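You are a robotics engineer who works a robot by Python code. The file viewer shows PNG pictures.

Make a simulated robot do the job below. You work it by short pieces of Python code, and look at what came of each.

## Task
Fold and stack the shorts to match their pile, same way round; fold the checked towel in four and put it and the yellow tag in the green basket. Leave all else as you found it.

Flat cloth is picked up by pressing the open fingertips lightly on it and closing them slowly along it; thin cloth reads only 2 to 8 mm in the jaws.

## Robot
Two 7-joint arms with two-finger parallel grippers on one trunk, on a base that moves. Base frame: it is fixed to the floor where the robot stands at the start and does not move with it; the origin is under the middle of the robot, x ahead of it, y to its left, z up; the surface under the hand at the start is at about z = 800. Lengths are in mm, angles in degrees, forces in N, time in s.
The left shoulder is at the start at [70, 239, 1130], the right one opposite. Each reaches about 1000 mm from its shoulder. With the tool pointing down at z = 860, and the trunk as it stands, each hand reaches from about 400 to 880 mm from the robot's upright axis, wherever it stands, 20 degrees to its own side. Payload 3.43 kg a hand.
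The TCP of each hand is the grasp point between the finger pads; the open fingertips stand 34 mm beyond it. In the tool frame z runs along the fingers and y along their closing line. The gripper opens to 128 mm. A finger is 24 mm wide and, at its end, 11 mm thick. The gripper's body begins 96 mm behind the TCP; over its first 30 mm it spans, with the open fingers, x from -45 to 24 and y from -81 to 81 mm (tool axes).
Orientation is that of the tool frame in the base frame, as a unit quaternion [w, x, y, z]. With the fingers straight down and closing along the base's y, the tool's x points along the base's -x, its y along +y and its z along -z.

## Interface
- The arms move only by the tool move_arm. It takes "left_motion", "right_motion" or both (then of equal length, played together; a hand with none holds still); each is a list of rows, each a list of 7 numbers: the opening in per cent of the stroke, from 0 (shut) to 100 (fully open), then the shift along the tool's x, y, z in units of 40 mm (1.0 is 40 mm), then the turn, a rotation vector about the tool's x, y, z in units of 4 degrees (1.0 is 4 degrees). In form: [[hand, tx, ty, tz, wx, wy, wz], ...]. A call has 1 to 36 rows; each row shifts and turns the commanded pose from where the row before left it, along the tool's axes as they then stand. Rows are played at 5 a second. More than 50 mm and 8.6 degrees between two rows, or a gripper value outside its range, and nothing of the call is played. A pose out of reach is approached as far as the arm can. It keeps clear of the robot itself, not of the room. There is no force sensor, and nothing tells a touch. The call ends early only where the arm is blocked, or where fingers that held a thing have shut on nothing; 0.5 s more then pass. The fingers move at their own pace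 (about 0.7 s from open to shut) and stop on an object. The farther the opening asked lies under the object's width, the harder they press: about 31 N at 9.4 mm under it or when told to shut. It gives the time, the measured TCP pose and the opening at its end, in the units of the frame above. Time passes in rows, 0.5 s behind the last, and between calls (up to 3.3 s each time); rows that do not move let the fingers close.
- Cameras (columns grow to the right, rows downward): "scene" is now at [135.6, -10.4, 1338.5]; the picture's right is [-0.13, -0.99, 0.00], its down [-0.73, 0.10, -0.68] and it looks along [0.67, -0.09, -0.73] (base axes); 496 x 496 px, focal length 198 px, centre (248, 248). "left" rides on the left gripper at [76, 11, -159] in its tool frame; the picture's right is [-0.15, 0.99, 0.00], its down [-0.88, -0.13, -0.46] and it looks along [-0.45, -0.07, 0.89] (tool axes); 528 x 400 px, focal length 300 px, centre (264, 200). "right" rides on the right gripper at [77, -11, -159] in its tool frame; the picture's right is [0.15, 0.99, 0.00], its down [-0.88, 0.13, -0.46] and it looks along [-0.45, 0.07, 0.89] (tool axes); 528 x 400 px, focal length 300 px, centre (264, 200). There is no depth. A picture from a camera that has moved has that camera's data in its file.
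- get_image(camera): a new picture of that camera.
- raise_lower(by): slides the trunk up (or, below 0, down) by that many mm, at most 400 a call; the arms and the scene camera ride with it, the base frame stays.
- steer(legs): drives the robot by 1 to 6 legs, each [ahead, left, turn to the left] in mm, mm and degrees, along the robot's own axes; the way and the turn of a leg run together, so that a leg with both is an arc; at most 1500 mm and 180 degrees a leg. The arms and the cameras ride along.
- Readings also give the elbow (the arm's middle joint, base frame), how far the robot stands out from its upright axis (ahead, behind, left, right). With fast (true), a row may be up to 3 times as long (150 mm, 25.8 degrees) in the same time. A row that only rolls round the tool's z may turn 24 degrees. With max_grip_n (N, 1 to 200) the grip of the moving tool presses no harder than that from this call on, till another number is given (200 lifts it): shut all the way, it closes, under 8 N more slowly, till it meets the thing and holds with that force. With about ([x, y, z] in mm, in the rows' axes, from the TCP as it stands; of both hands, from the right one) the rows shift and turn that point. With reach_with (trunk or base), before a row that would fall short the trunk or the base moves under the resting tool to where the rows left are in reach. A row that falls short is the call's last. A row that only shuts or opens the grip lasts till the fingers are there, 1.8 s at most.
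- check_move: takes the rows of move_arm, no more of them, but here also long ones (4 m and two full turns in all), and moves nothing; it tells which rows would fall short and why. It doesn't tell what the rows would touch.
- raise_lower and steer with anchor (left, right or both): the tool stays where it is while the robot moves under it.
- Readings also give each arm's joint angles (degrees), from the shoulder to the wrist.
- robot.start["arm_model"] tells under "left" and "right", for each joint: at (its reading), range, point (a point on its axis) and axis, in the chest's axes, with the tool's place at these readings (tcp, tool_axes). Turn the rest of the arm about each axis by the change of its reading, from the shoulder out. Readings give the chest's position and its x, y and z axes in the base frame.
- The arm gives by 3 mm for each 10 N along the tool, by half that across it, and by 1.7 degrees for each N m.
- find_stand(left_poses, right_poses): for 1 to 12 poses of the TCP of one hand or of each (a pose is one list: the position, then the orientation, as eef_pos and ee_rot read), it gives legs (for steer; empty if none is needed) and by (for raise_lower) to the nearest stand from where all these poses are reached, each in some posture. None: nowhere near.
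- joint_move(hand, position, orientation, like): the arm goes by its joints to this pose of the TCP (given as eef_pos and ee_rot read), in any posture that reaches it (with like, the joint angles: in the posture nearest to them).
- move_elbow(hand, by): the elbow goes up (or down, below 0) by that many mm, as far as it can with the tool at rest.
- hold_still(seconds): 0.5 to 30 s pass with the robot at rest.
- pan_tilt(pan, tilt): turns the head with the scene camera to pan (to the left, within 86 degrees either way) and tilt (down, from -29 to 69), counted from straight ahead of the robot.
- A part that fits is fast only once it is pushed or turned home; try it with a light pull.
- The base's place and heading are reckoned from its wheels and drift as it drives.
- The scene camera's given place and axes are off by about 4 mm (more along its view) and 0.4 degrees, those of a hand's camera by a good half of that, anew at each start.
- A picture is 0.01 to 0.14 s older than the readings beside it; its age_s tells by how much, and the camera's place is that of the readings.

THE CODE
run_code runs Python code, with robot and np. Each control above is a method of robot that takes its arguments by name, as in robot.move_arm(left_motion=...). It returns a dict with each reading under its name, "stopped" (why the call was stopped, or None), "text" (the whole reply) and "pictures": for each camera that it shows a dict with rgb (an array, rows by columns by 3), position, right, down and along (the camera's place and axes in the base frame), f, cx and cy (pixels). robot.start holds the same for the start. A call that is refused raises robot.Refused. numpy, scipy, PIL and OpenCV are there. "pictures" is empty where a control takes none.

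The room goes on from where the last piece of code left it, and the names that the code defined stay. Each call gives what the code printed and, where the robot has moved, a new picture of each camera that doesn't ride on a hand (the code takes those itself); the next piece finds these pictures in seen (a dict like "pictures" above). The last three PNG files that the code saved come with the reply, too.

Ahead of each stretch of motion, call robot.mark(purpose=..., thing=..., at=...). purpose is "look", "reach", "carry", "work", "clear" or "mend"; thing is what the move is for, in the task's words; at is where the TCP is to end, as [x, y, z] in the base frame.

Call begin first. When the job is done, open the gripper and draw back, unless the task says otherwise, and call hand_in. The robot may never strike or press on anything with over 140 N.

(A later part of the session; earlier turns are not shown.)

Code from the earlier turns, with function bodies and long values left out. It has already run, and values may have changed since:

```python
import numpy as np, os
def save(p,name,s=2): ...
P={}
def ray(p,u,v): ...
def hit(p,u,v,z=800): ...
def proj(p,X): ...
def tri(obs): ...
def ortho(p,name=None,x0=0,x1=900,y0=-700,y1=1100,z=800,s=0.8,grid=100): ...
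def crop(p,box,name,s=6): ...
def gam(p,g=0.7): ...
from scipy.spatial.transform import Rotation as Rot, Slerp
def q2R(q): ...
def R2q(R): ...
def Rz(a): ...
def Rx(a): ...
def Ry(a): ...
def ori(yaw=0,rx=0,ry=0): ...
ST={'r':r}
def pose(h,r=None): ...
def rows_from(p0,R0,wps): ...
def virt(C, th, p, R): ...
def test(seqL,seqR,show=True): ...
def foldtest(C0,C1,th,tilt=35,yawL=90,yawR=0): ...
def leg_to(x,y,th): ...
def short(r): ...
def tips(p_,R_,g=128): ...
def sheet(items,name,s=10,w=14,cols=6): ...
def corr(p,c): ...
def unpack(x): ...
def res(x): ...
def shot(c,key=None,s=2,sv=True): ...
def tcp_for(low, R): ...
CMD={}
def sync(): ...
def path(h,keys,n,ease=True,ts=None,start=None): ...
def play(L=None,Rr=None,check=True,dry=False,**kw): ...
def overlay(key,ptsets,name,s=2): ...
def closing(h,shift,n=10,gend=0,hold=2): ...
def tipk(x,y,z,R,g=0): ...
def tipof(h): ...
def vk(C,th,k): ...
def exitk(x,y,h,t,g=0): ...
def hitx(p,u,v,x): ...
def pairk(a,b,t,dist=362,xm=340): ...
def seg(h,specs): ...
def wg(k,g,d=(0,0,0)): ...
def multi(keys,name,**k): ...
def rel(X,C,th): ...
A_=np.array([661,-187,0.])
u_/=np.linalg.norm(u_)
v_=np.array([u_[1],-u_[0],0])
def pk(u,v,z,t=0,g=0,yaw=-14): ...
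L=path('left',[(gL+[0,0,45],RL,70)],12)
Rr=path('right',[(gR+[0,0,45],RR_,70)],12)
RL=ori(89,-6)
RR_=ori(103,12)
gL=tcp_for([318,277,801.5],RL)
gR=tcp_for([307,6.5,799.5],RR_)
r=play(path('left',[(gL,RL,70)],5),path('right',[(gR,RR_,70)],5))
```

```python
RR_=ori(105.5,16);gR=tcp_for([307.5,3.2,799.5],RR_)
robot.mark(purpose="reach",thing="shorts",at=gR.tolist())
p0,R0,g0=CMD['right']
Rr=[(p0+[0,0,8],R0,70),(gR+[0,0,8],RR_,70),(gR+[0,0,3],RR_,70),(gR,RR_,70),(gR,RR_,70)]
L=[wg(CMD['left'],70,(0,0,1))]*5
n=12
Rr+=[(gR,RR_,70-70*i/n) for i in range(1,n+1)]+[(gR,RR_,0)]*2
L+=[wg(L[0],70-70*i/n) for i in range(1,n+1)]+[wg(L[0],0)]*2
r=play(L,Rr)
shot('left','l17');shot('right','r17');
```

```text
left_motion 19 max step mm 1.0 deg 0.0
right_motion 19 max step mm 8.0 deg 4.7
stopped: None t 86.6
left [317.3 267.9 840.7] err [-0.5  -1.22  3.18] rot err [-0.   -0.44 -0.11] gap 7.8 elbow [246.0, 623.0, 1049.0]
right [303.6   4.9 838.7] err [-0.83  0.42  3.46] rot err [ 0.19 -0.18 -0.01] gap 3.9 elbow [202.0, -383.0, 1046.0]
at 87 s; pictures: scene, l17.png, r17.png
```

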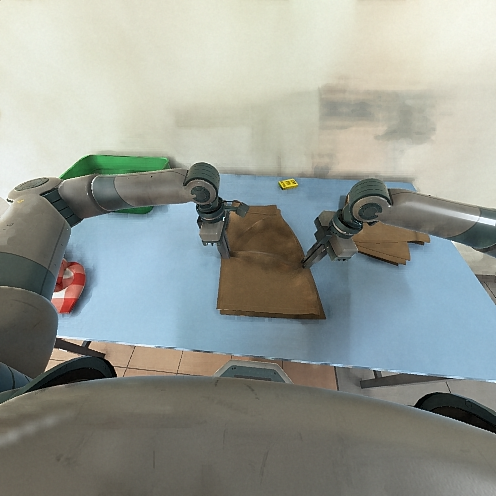

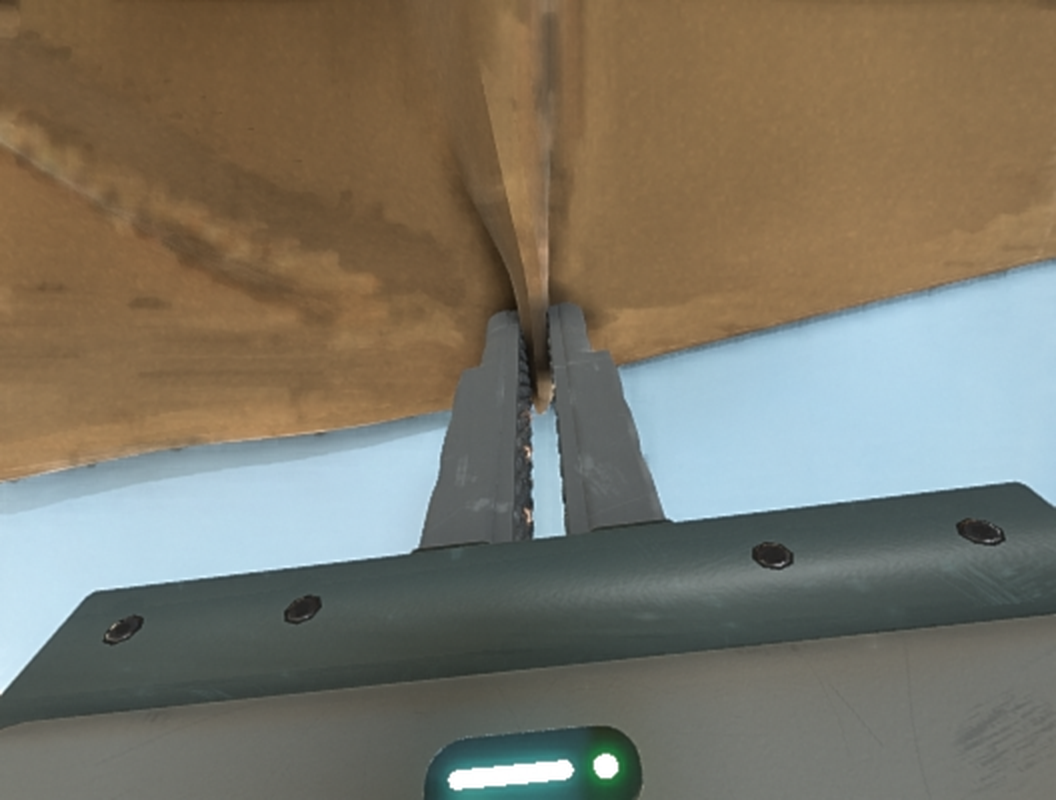

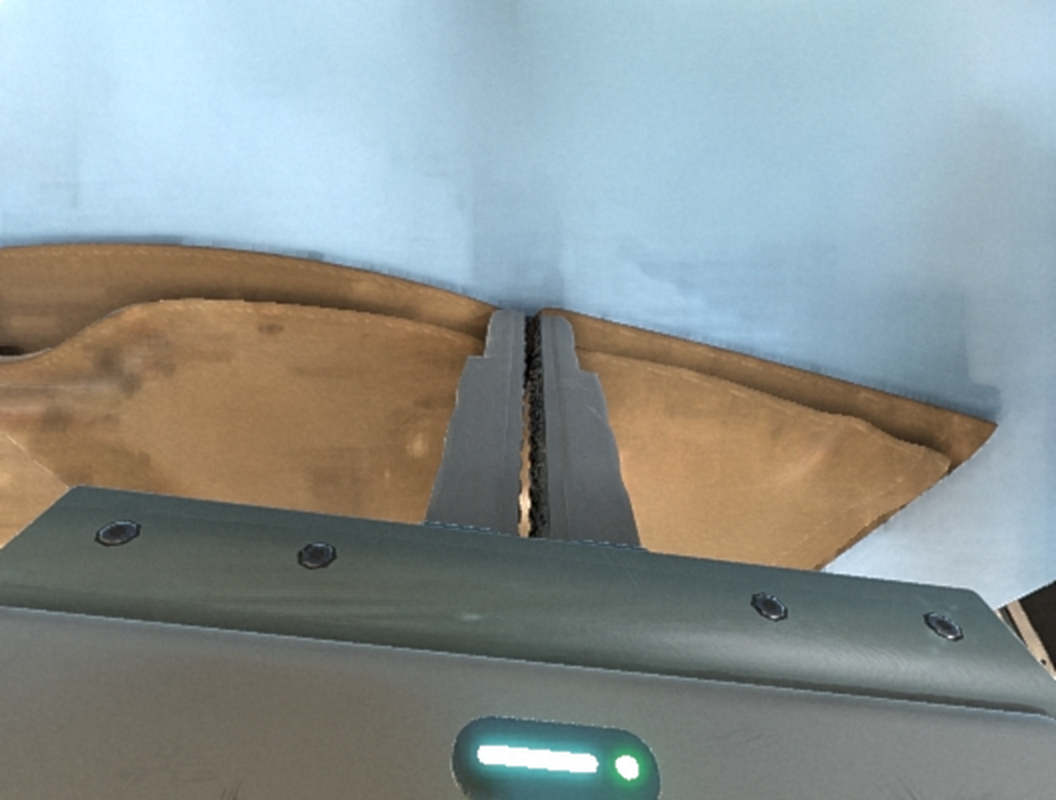

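```python
tl=CMD['left'][0]+CMD['left'][1].apply([0,0,34]);tr=CMD['right'][0]+CMD['right'][1].apply([0,0,34]);print(tl,tr,np.linalg.norm(tl-tr))
L=path('left',[tipk(tl[0],tl[1],925,ori(88,-6))],9);Rr=path('right',[tipk(tr[0],tr[1],925,ori(92,12))],9)
robot.mark(purpose="work",thing="shorts",at=Rr[-1][0].tolist())
r=play(L,Rr)
shot('scene','s18',sv=False);crop(gam(P['s18']),(180,150,360,330),'c0.png',6);shot('left','l18');shot('right','r18');
```

```text
[317.8  265.56 803.7 ] [304.43  13.85 802.55] 252.0698557023958
left_motion 9 max step mm 17.8 deg 0.1
right_motion 9 max step mm 18.1 deg 2.1
CHECK: left hand would fall short: row 7 (row 7: joint 6, 7 at its end (1 is at the shoulder); short by 8.0 mm and 0.0 degrees; another posture of the arm reaches the last pose; with reach_with the robot looks for a place from which the rows are in reach)
at 87 s; pictures: scene, c0.png, l18.png, r18.png
```

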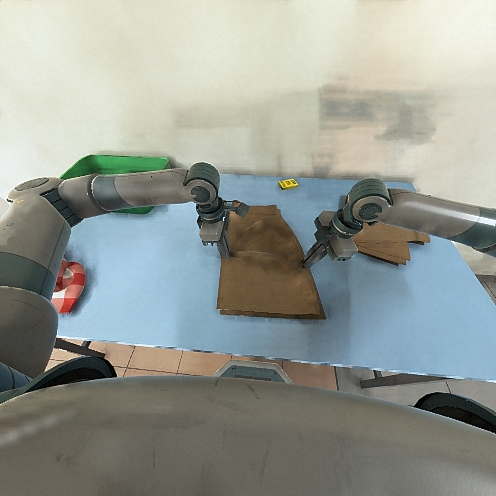

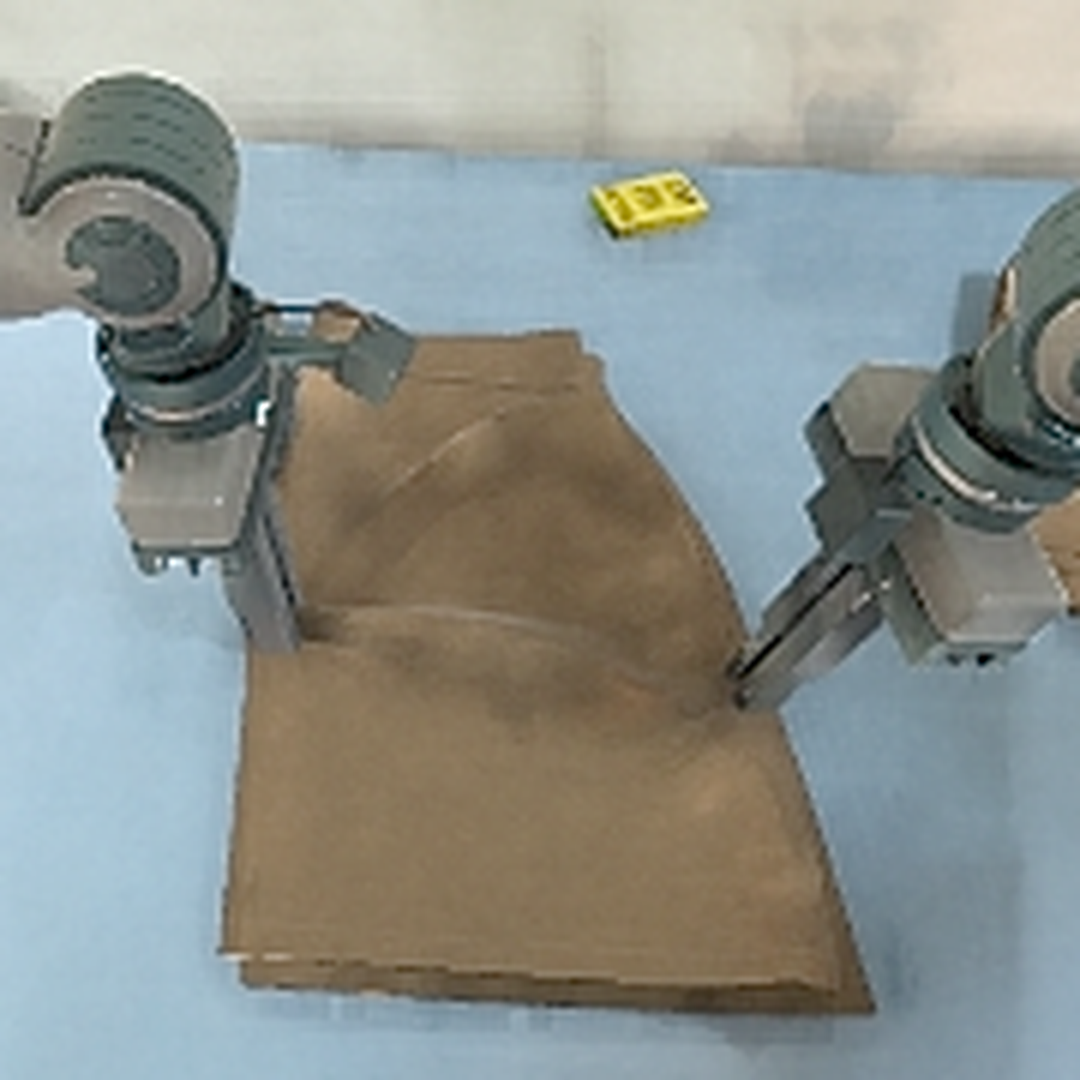

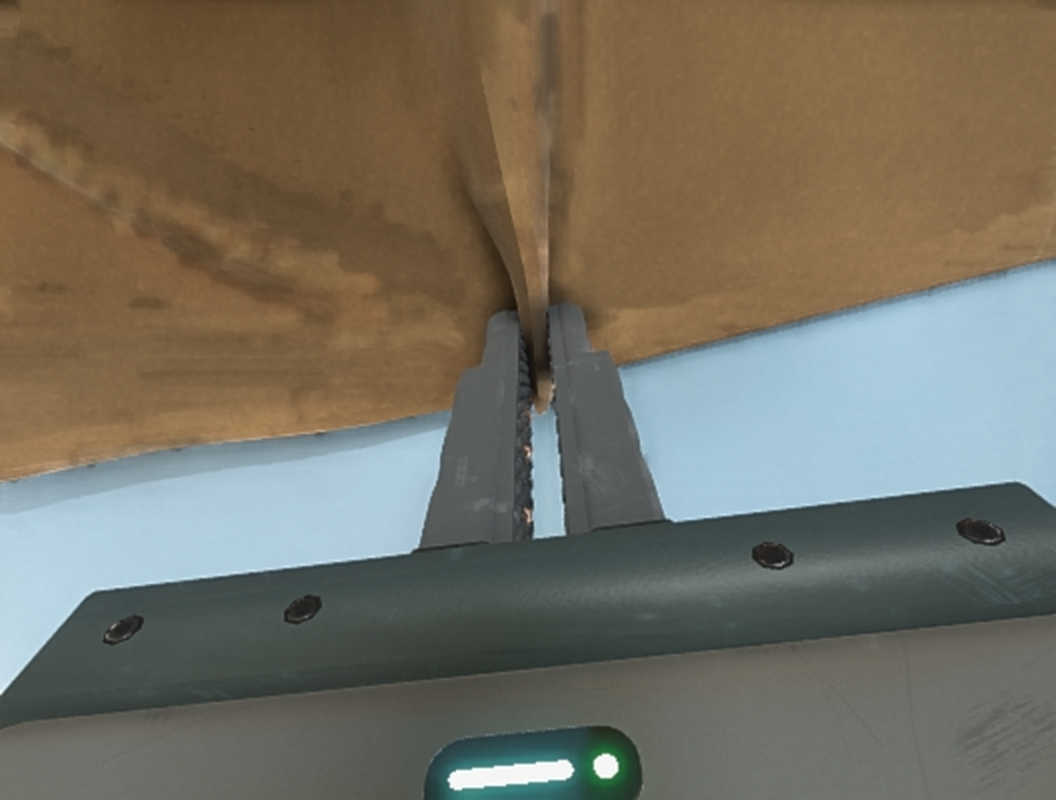

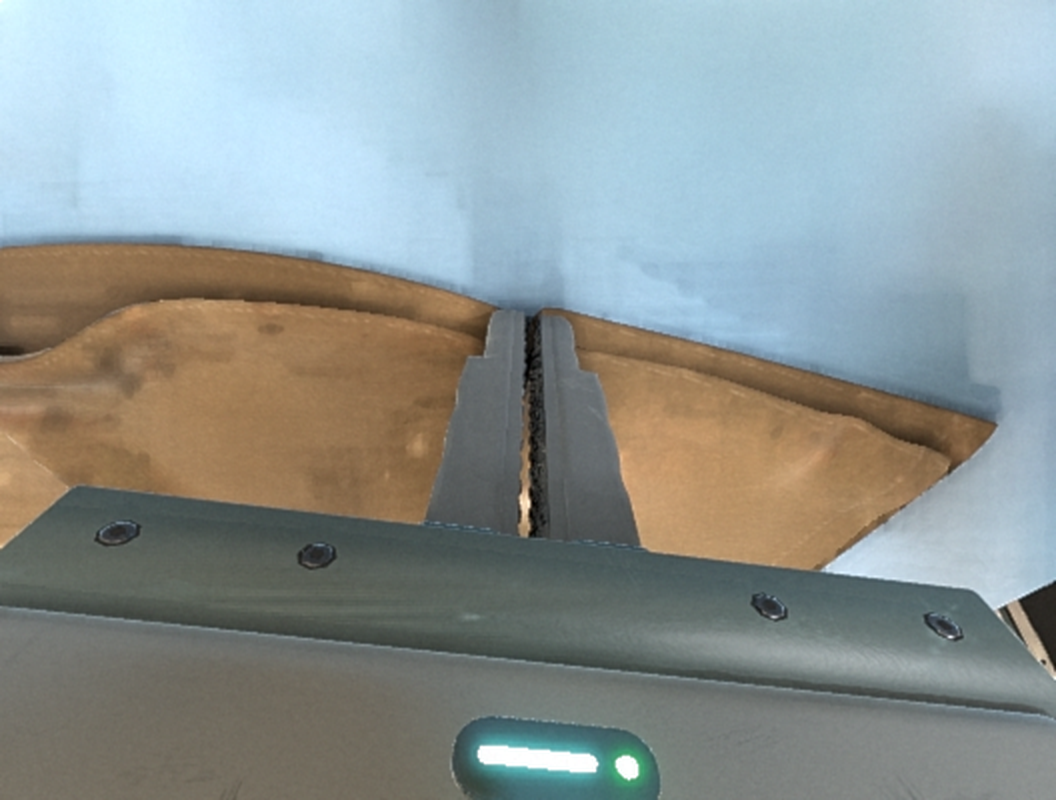

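```python
robot.mark(purpose="work",thing="shorts",at=[304,5,955])
r=robot.raise_lower(by=120);ST['r']=r;short(r);sync();print(r['left_joint angles'],r['right_joint angles'])
shot('scene','s18',sv=False);crop(gam(P['s18']),(180,150,360,330),'c0.png',6);shot('left','l18');shot('right','r18');
```

```text
stopped None | time_s 88.7 | left_eef_pos [318.0, 267.8, 957.2] | left_ee_rot [-0.035, -0.699, 0.713, -0.038] | left_finger_gap 7.8 | right_eef_pos [304.3, 4.6, 954.7] | right_ee_rot [-0.11, 0.787, -0.601, -0.084] | right_finger_gap 3.6 | robot x, y, heading [-170.7, 148.8, 0.2] | chest position [-168.1, 147.9, 1248.6] | left_elbow [246.0, 623.0, 1168.0] | right_elbow [202.0, -383.0, 1166.0] | 
[76.4, 37.2, -82.3, 122.8, 80.7, -89.4, 173.0] [73.7, 47.4, -80.9, 127.1, 82.3, -78.6, -26.9]
at 89 s; pictures: scene, c0.png, l18.png, r18.png
```

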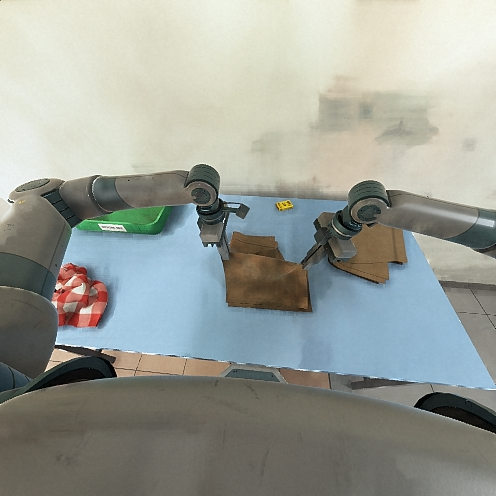

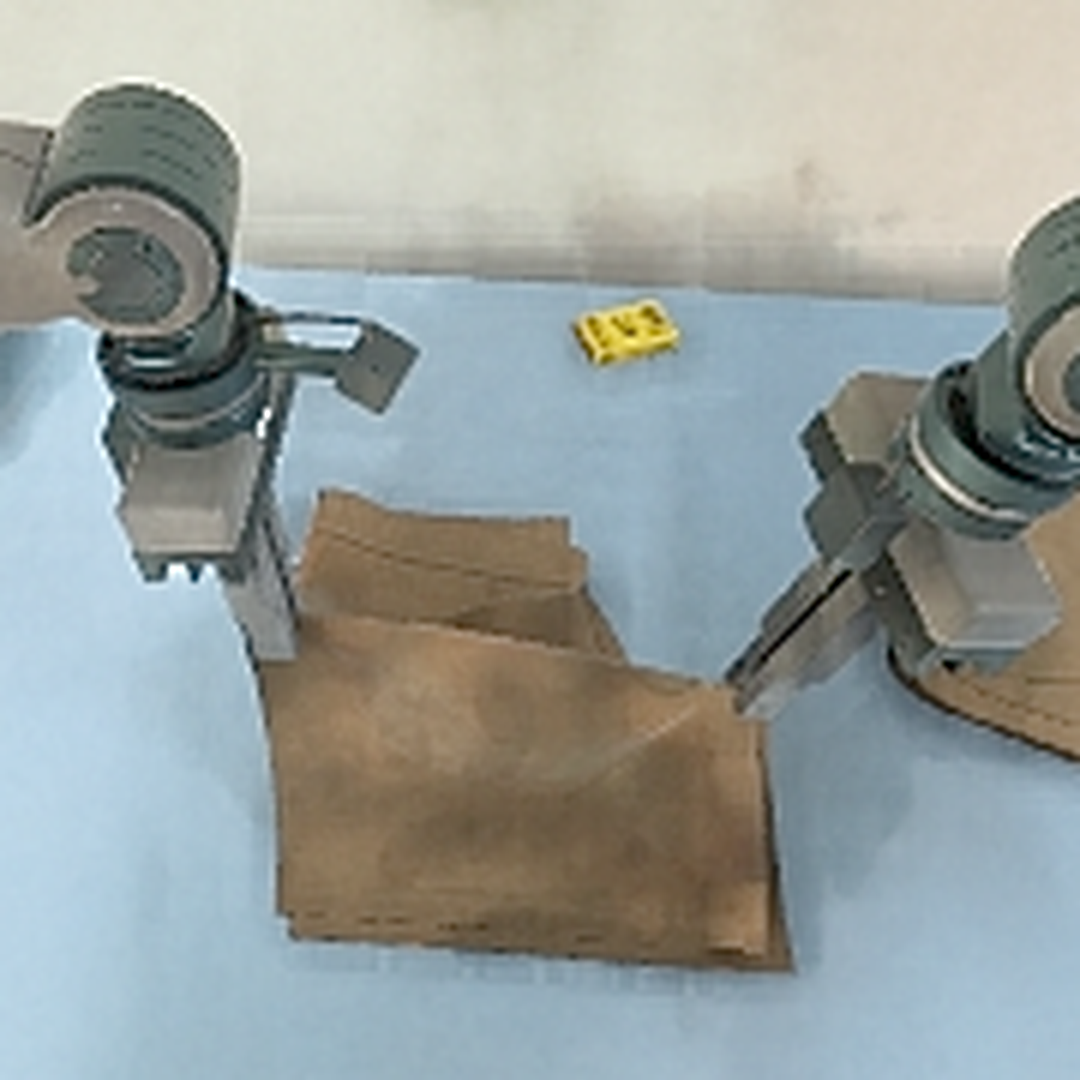

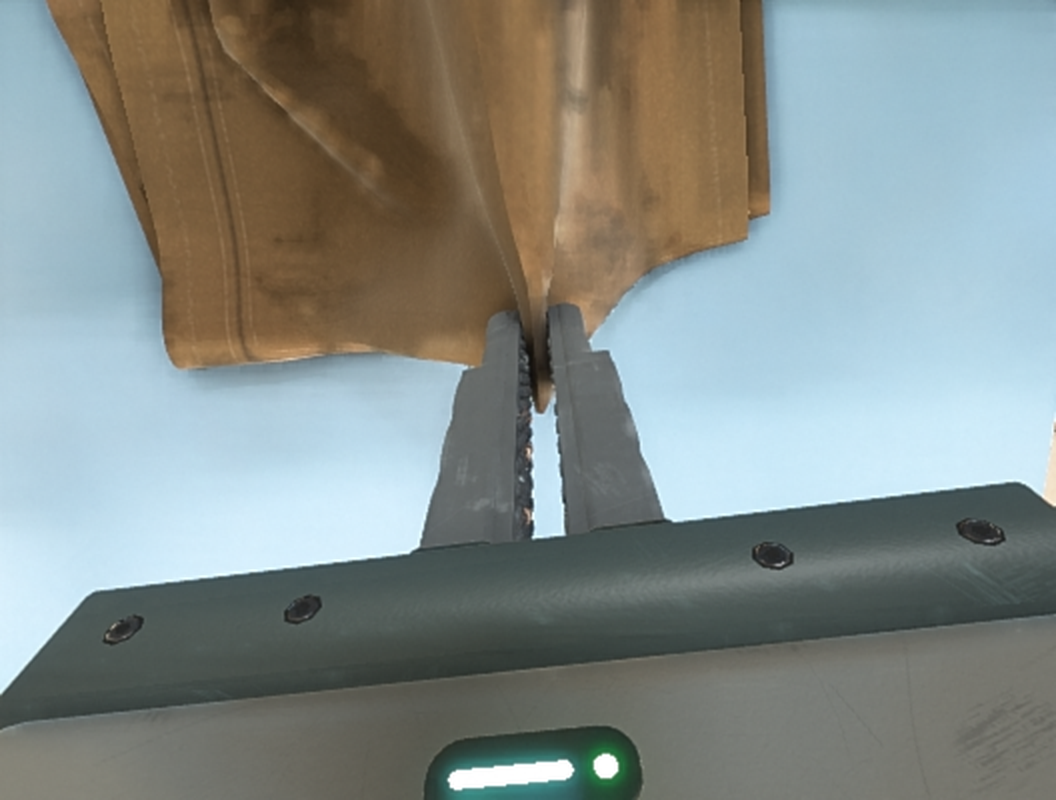

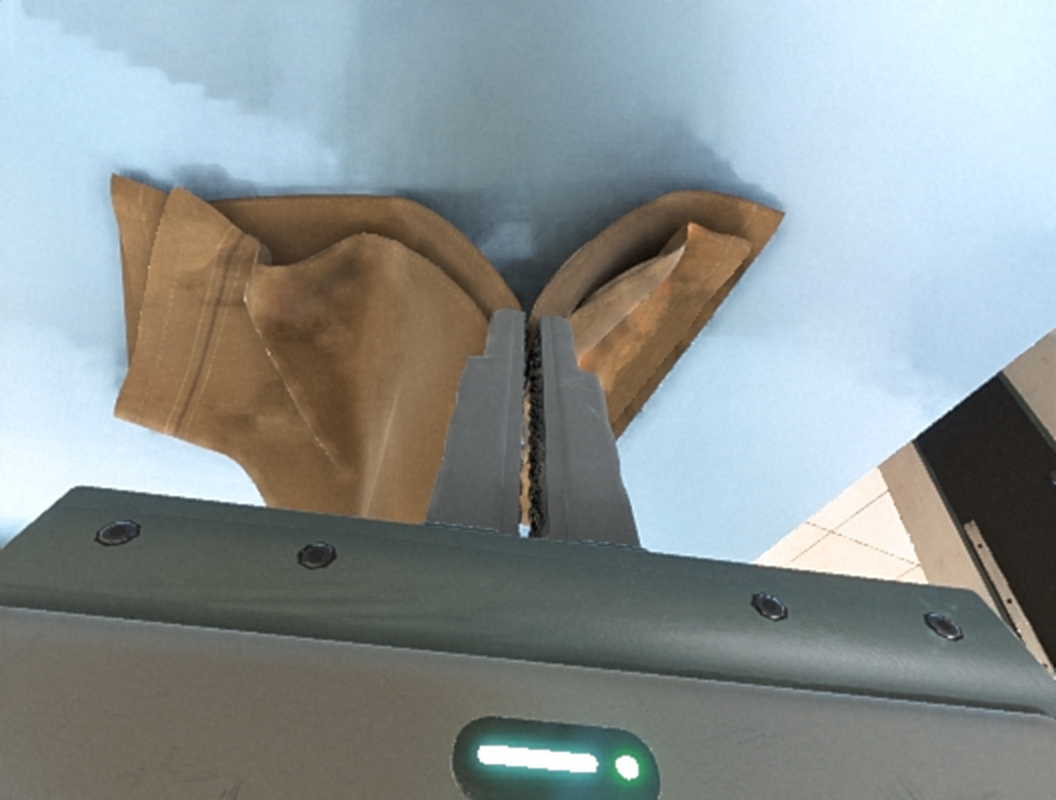

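```python
for u,v in [(915,440),(1056,690),(1003,372),(1056,440),(878,467),(1000,620)]:
    d=ray(P['r18'],u/2,v/2);c=P['r18']['position'];print([rel(c+d*(y-c[1])/d[1],(-170.7,148.8),0.2).round(0) for y in (50,149,250)])
C3,th3=(-45,30),-40
def pair_at(u,z,t=0,v0=0,g=0,C=None,tl=-6,tr=12):
    # tips on the pile's axes; v0 is the left tip's distance from the centre-fold edge
    out=[]
    for v,tt in ((v0,tl),(v0+252,tr)):
        R=Rot.from_rotvec(np.radians(t)*v_)*Rz(-104.1)*ori(90,tt);X=A_+u*u_+v*v_
        k=tipk(X[0],X[1],z,R,g);out.append(vk(*C,k) if C else k)
    return out
def pairc(c,yaw,z,tl=-6,tr=12):
    out=[]
    for s_,tt in((126,tl),(-126,tr)):
        X=np.array([c[0],c[1],0])+Rz(yaw-90).apply([0,s_,0]);out.append(tipk(X[0],X[1],z,Rz(yaw-90)*ori(90,tt)))
    return out
e=pair_at(285,1125,0,15,C=(C3,th3));print(e[0][0],e[1][0])
ce=(e[0][0]+e[1][0])/2;ye=-14.1-th3+0.2
K=[pairc((312,140),84,1020),pairc((320,140),80,1100)]+[pairc(np.array([320,140])*(1-f)+ce[:2]*f,80+(ye-80)*f,1125) for f in (.25,.5,.75)]+[e]
L=path('left',[k[0] for k in K],22,ts=[100,180,250,320,390,460]);Rr=path('right',[k[1] for k in K],22,ts=[100,180,250,320,390,460])
K2=[pair_at(u,z,t,15,C=(C3,th3)) for u,z,t in [(200,1020,0),(100,920,10),(20,840,25)]]
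play(L+[k[0] for k in K2],Rr+[k[1] for k in K2],dry=True)
print([round(np.linalg.norm(a[0]+a[1].apply([0,0,34])-b[0]-b[1].apply([0,0,34]))) for a,b in zip(L,Rr)])
```

```text
[array([ 217., -100.,  813.]), array([ 36.,   0., 639.]), array([-148.,  102.,  461.])]
[array([ 208., -100.,  958.]), array([ 23.,   0., 875.]), array([-166.,  102.,  791.])]
[array([ 44., -99., 646.]), array([-244.,    1.,  367.]), array([-538.,  103.,   83.])]
[array([ 42., -99., 727.]), array([-248.,    1.,  500.]), array([-543.,  103.,  267.])]
[array([ 261., -100.,  855.]), array([109.,  -0., 707.]), array([-47., 101., 557.])]
[array([ 223., -100.,  931.]), array([ 46.,   0., 831.]), array([-134.,  102.,  728.])]
[ 623.52  177.7  1158.81] [ 387.6    62.32 1158.26]
left_motion 25 max step mm 146.0 deg 15.0
right_motion 25 max step mm 145.9 deg 15.0
CHECK: left hand would fall short: row 21, 22 (row 21: the arm is stretched; short by 12.0 mm and 2.0 degrees; another posture of the arm reaches the last pose; with reach_with the robot looks for a place from which the rows are in reach)
[251, 251, 251, 251, 252, 252, 252, 252, 252, 252, 251, 252, 252, 252, 252, 252, 252, 252, 252, 252, 252, 252]
at 89 s; pictures: scene
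```

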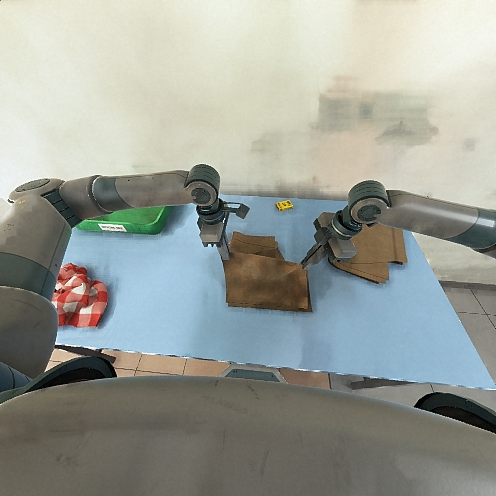

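```python
C3,th3=(-55,-25),-37
e=pair_at(285,1125,0,15,C=(C3,th3));print(e[0][0],e[1][0])
ce=(e[0][0]+e[1][0])/2;ye=-14.1-th3+0.2
K=[pairc((312,140),84,1020),pairc((320,140),80,1100)]+[pairc(np.array([320,140])*(1-f)+ce[:2]*f,80+(ye-80)*f,1125) for f in (.25,.5,.75)]+[e]
L=path('left',[k[0] for k in K],22,ts=[100,180,250,320,390,460]);Rr=path('right',[k[1] for k in K],22,ts=[100,180,250,320,390,460])
K2=[pair_at(u,z,t,15,C=(C3,th3)) for u,z,t in [(270,1100,0),(200,1020,0),(100,920,10),(20,840,25),(0,835,35)]]
tx=test(L+[k[0] for k in K2],Rr+[k[1] for k in K2])['text']
if 'every row' in tx:
    robot.mark(purpose="carry",thing="shorts",at=Rr[-1][0].tolist())
    r=play(L,Rr)
    shot('scene','s19');shot('left','l19');shot('right','r19');
```

```text
[ 598.66  185.95 1158.81] [ 357.02   83.07 1158.26]
right hand would fall short: row 27 (row 27: the arm would meet the robot's body; short by 22.0 mm and 8.0 degrees; no clear posture reaches the last pose from here; it does with the base 0.0 mm ahead and 100.0 to the left and the trunk moved by -150.0; it does with the tool turned by [12.0, -3.0, 8.0] degrees about the base axes; with reach_with the robot looks for a place from which the rows are in reach)
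at 89 s; pictures: scene
```

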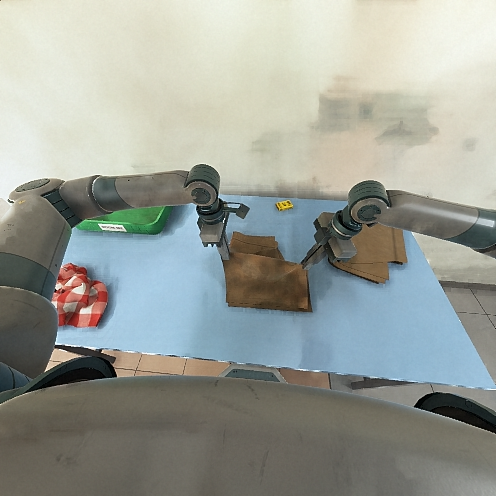

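```python
best=None
for C3,th3 in [((-60,0),-37),((-55,5),-38),((-60,-10),-37),((-55,-25),-37)]:
    e=pair_at(285,1125,0,15,C=(C3,th3),tr=8)
    ce=(e[0][0]+e[1][0])/2;ye=-14.1-th3+0.2
    K=[pairc((312,140),84,1020),pairc((320,140),80,1100)]+[pairc(np.array([320,140])*(1-f)+ce[:2]*f,80+(ye-80)*f,1125,tr=10) for f in (.25,.5,.75)]+[e]
    L=path('left',[k[0] for k in K],22,ts=[100,180,250,320,390,460]);Rr=path('right',[k[1] for k in K],22,ts=[100,180,250,320,390,460])
    K2=[pair_at(u,z,t,15,C=(C3,th3),tr=5) for u,z,t in [(270,1100,0),(200,1020,0),(100,920,10),(20,840,25),(5,835,30)]]
    tx=test(L+[k[0] for k in K2],Rr+[k[1] for k in K2],False)['text'];print(C3,th3,tx[:200])
    if 'every row' in tx: best=1;break
if best:
    robot.mark(purpose="carry",thing="shorts",at=Rr[-1][0].tolist())
    r=play(L,Rr)
    shot('scene','s19');shot('left','l19');shot('right','r19');
```

```text
(-60, 0) -37 left hand would fall short: row 21, 22, 23 (row 21: the arm is stretched; short by 10.0 mm and 2.0 degrees; another posture of the arm reaches the last pose; with reach_with the robot looks for a plac
(-55, 5) -38 left hand would fall short: row 21, 22 (row 21: the arm is stretched; short by 7.0 mm and 1.0 degrees; another posture of the arm reaches the last pose; with reach_with the robot looks for a place fro
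(-60, -10) -37 left hand would fall short: row 22 (row 22: the arm is stretched; short by 11.0 mm and 2.0 degrees; another posture of the arm reaches the last pose; with reach_with the robot looks for a place from w
(-55, -25) -37 right hand would fall short: row 27 (row 27: the arm would meet the robot's body; short by 15.0 mm and 4.0 degrees; no clear posture reaches the last pose from here; it does with the base 71.0 mm ahea
at 89 s; pictures: scene
```

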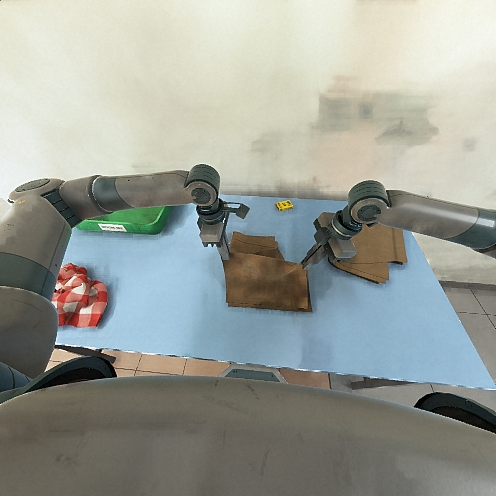

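```python
best=None
for C3,th3 in [((-60,0),-37),((-55,5),-38),((-60,-10),-37)]:
    e=pair_at(285,1125,12,15,C=(C3,th3),tr=8)
    ce=(e[0][0]+e[1][0])/2;ye=-14.1-th3+0.2
    K=[pairc((312,140),84,1020),pairc((320,140),80,1100)]+[pairc(np.array([320,140])*(1-f)+ce[:2]*f,80+(ye-80)*f,1125,tr=10) for f in (.25,.5,.75)]+[e]
    L=path('left',[k[0] for k in K],22,ts=[100,180,250,320,390,460]);Rr=path('right',[k[1] for k in K],22,ts=[100,180,250,320,390,460])
    K2=[pair_at(u,z,t,15,C=(C3,th3),tr=5) for u,z,t in [(290,1100,12),(200,1020,12),(100,920,18),(20,840,25),(5,835,28)]]
    tx=test(L+[k[0] for k in K2],Rr+[k[1] for k in K2],False)['text'];print(C3,th3,tx[:200])
    if 'every row' in tx: best=1;break
if best:
    robot.mark(purpose="carry",thing="shorts",at=Rr[-1][0].tolist())
    r=play(L,Rr)
    shot('scene','s19');shot('left','l19');shot('right','r19');
```

```text
(-60, 0) -37 every row is in reach
left_motion 22 max step mm 36.1 deg 5.6
right_motion 22 max step mm 29.0 deg 5.7
stopped: None t 93.7
left [ 616.4  176.  1157.2] err [ 1.4   0.48 -0.87] rot err [0.09 0.61 0.21] gap 7.3 elbow [320.0, 376.0, 1314.0]
right [ 375.5   73.6 1158.9] err [-0.03  0.06  0.97] rot err [ 0.04 -0.32  0.65] gap 3.4 elbow [286.0, -231.0, 1369.0]
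at 95 s; pictures: scene, s19.png, l19.png, r19.png
```

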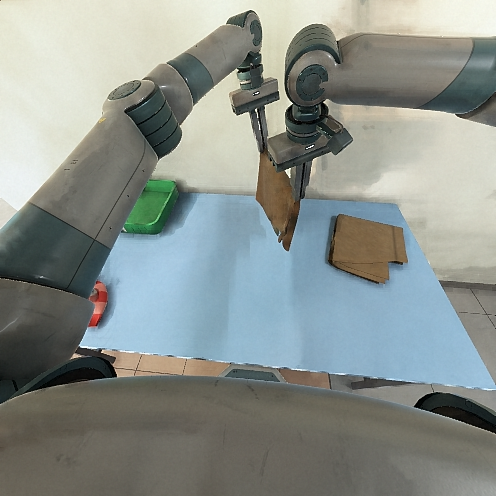

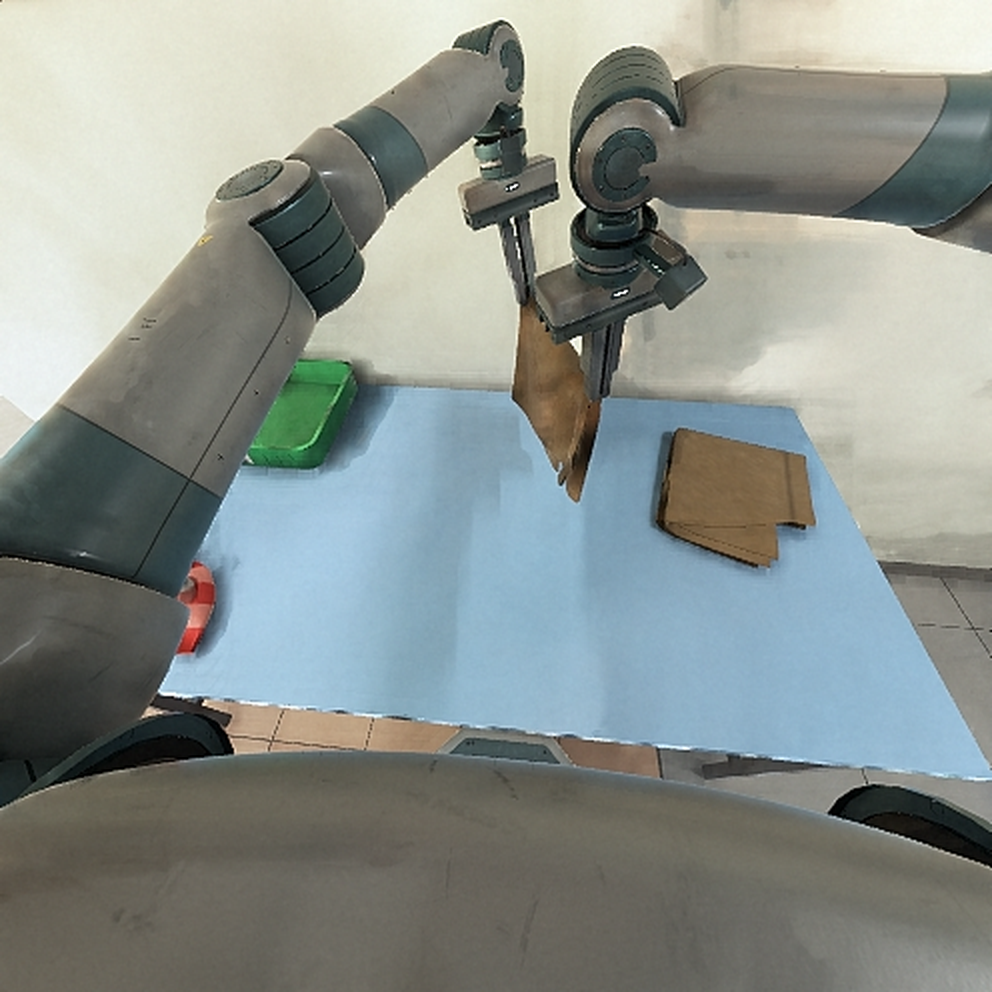

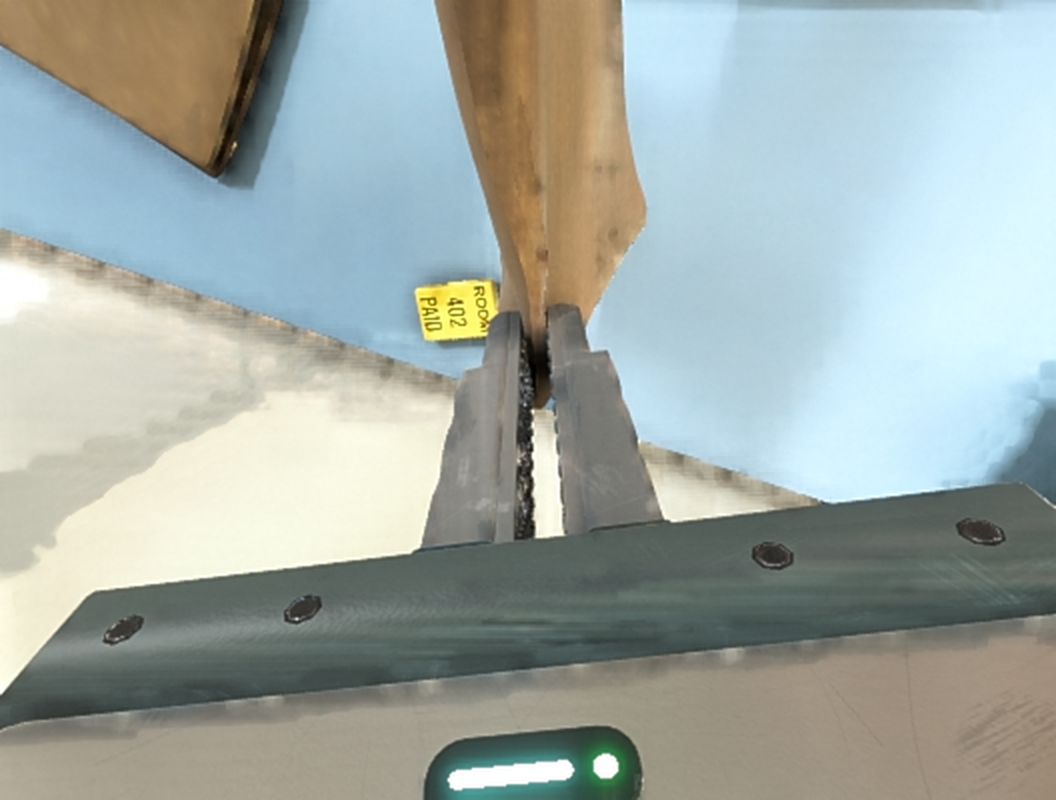

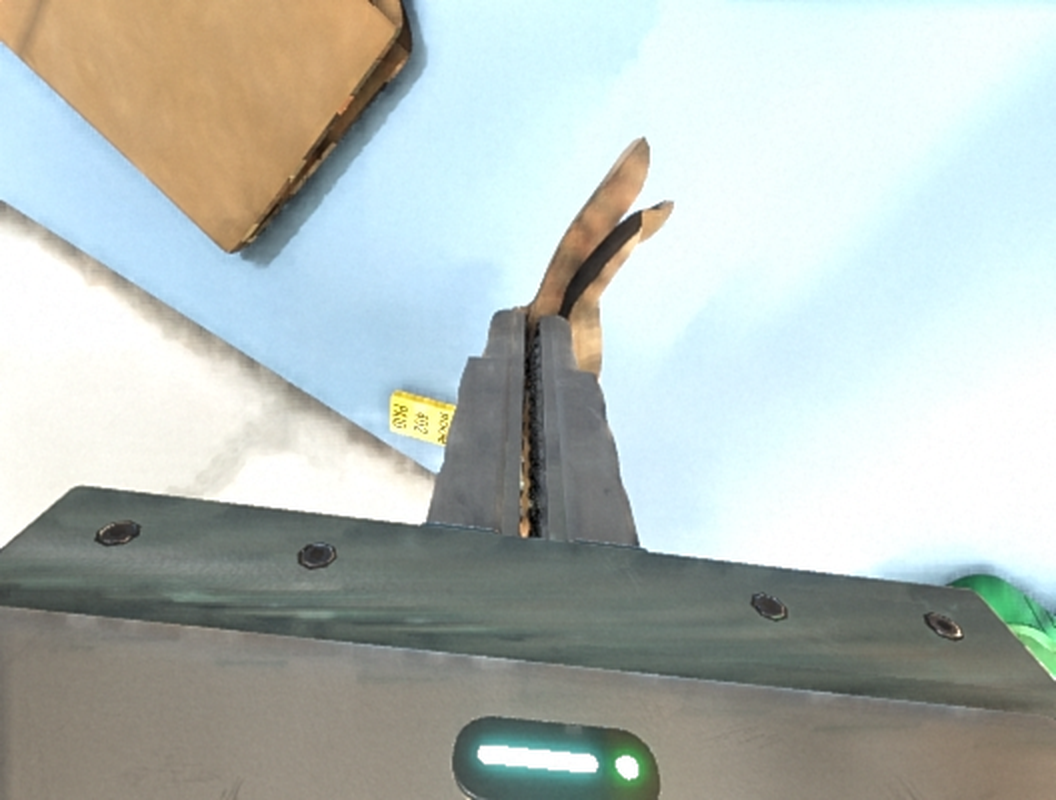

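```python
tl_,tr_=tipof('left'),tipof('right');vv=(tr_-tl_);vv[2]=0;vv/=np.linalg.norm(vv);uu=np.array([-vv[1],vv[0],0])
print(tl_,tr_,uu)
for n,o in [('lower leg outer',[(P['r19'],644/2,138/2),(P['s19'],578/2,502/2)]),('upper leg outer',[(P['r19'],672/2,202/2),(P['s19'],561/2,484/2)]),('inner',[(P['l19'],646/2,210/2),(P['s19'],512/2,398/2)])]:
    Xp,e=tri(o);d=Xp-tl_;print(n,Xp,e,'u',d@uu,'v',d@vv,'z',d[2])
print('A',tri([(P['l19'],213/2,177/2),(P['r19'],231/2,253/2),(P['s19'],679/2,429/2),(P['rightc'],706/2,283/2)]))
crop(gam(P['s19']),(240,140,320,260),'c0.png',8)
robot.mark(purpose="carry",thing="shorts",at=[335,-385,1158])
r=robot.steer(legs=[leg_to(C3[0],C3[1],th3)]);ST['r']=r;short(r);sync()
shot('scene','s20');shot('left','l20',sv=False);shot('right','r20');
```

```text
[ 615.56  168.19 1124.12] [ 382.83   69.12 1126.  ] [ 0.39 -0.92  0.  ]
lower leg outer [335.59  68.47 953.26] [array([-0.5, -1. ]), array([-0.3, -0.2])] u -17.90165388778548 v 296.65963848011353 z -170.85581787839692
upper leg outer [346.88  98.2  980.87] [array([-0.5, -1. ]), array([-0.3, -0.2])] u -40.83613059426724 v 274.6257990264159 z -143.24737343424795
inner [579.66 187.83 951.88] [array([0.5, 0.1]), array([ 0.2, -0. ])] u -32.13565810178115 v 25.34159754210238 z -172.24348057265536
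A (array([ 663.94, -187.75,  823.31]), [array([ 0.7, -2.3]), array([-1.5, -1.1]), array([-0.6, -0.1]), array([-0.8,  4.4])])
stopped None | time_s 97.0 | left_eef_pos [586.8, -446.3, 1158.2] | left_ee_rot [-0.068, 0.119, 0.986, -0.095] | left_finger_gap 7.0 | right_eef_pos [332.1, -384.1, 1159.6] | right_ee_rot [0.059, 0.107, 0.986, -0.113] | right_finger_gap 3.4 | robot x, y, heading [-64.0, 1.0, -36.1] | chest position [-58.8, -2.1, 1247.9] | left_elbow [468.0, -110.0, 1314.0] | right_elbow [79.0, -577.0, 1370.0] |
at 98 s; pictures: scene, c0.png, s20.png, r20.png
```

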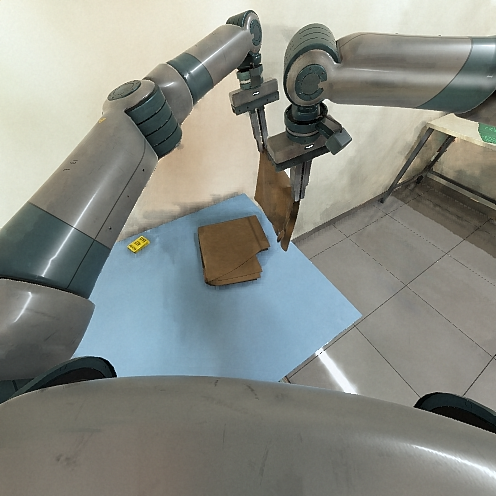

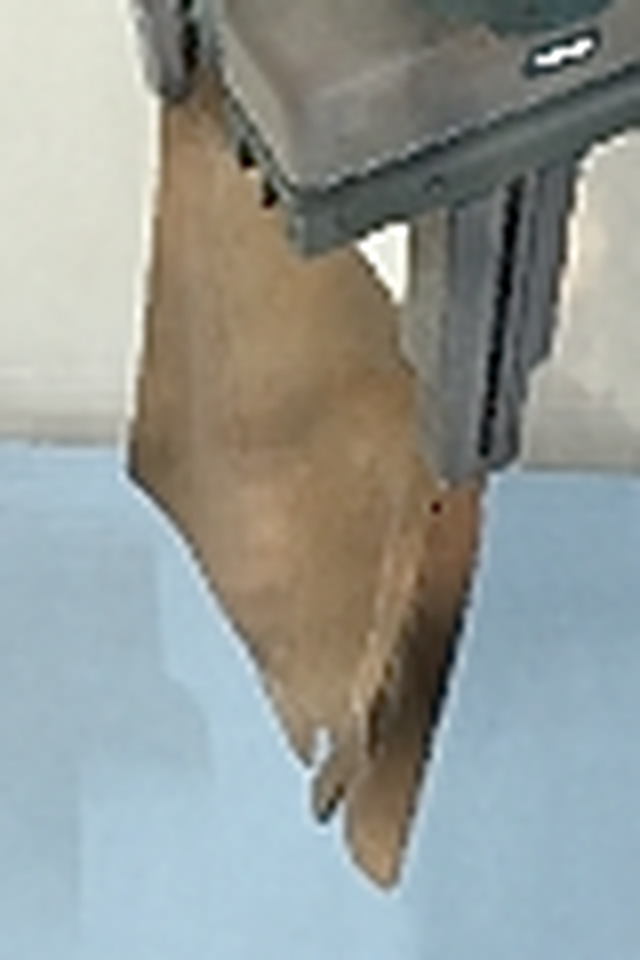

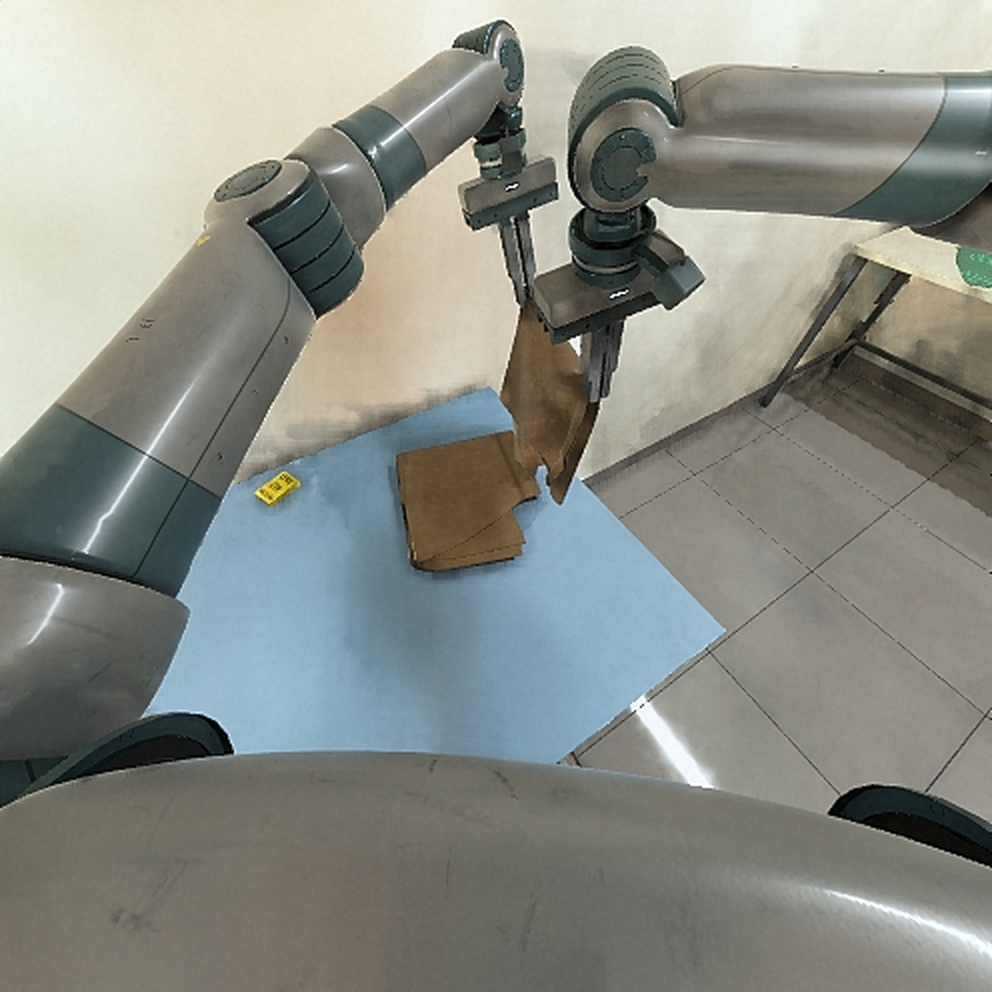

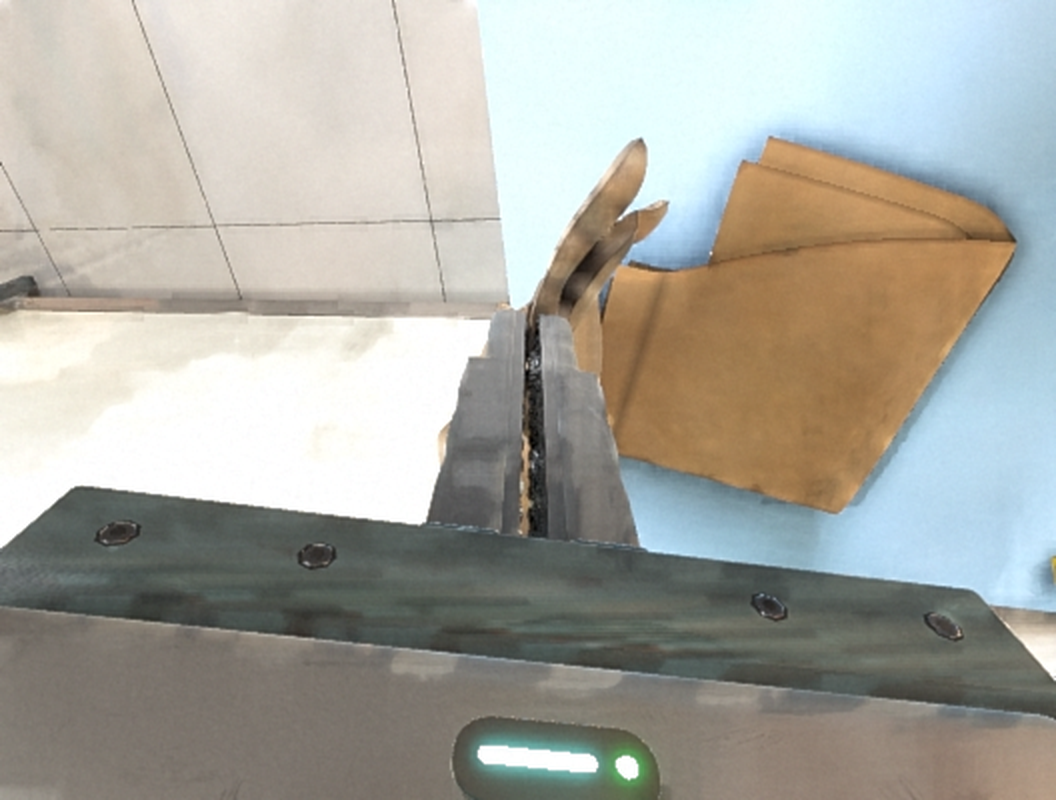

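```python
shot('scene','s21',sv=False);shot('left','l21');shot('right','r21');
crop(gam(P['s21']),(190,140,320,300),'c0.png',6)
```

```text
at 101 s; pictures: l21.png, r21.png, c0.png
```

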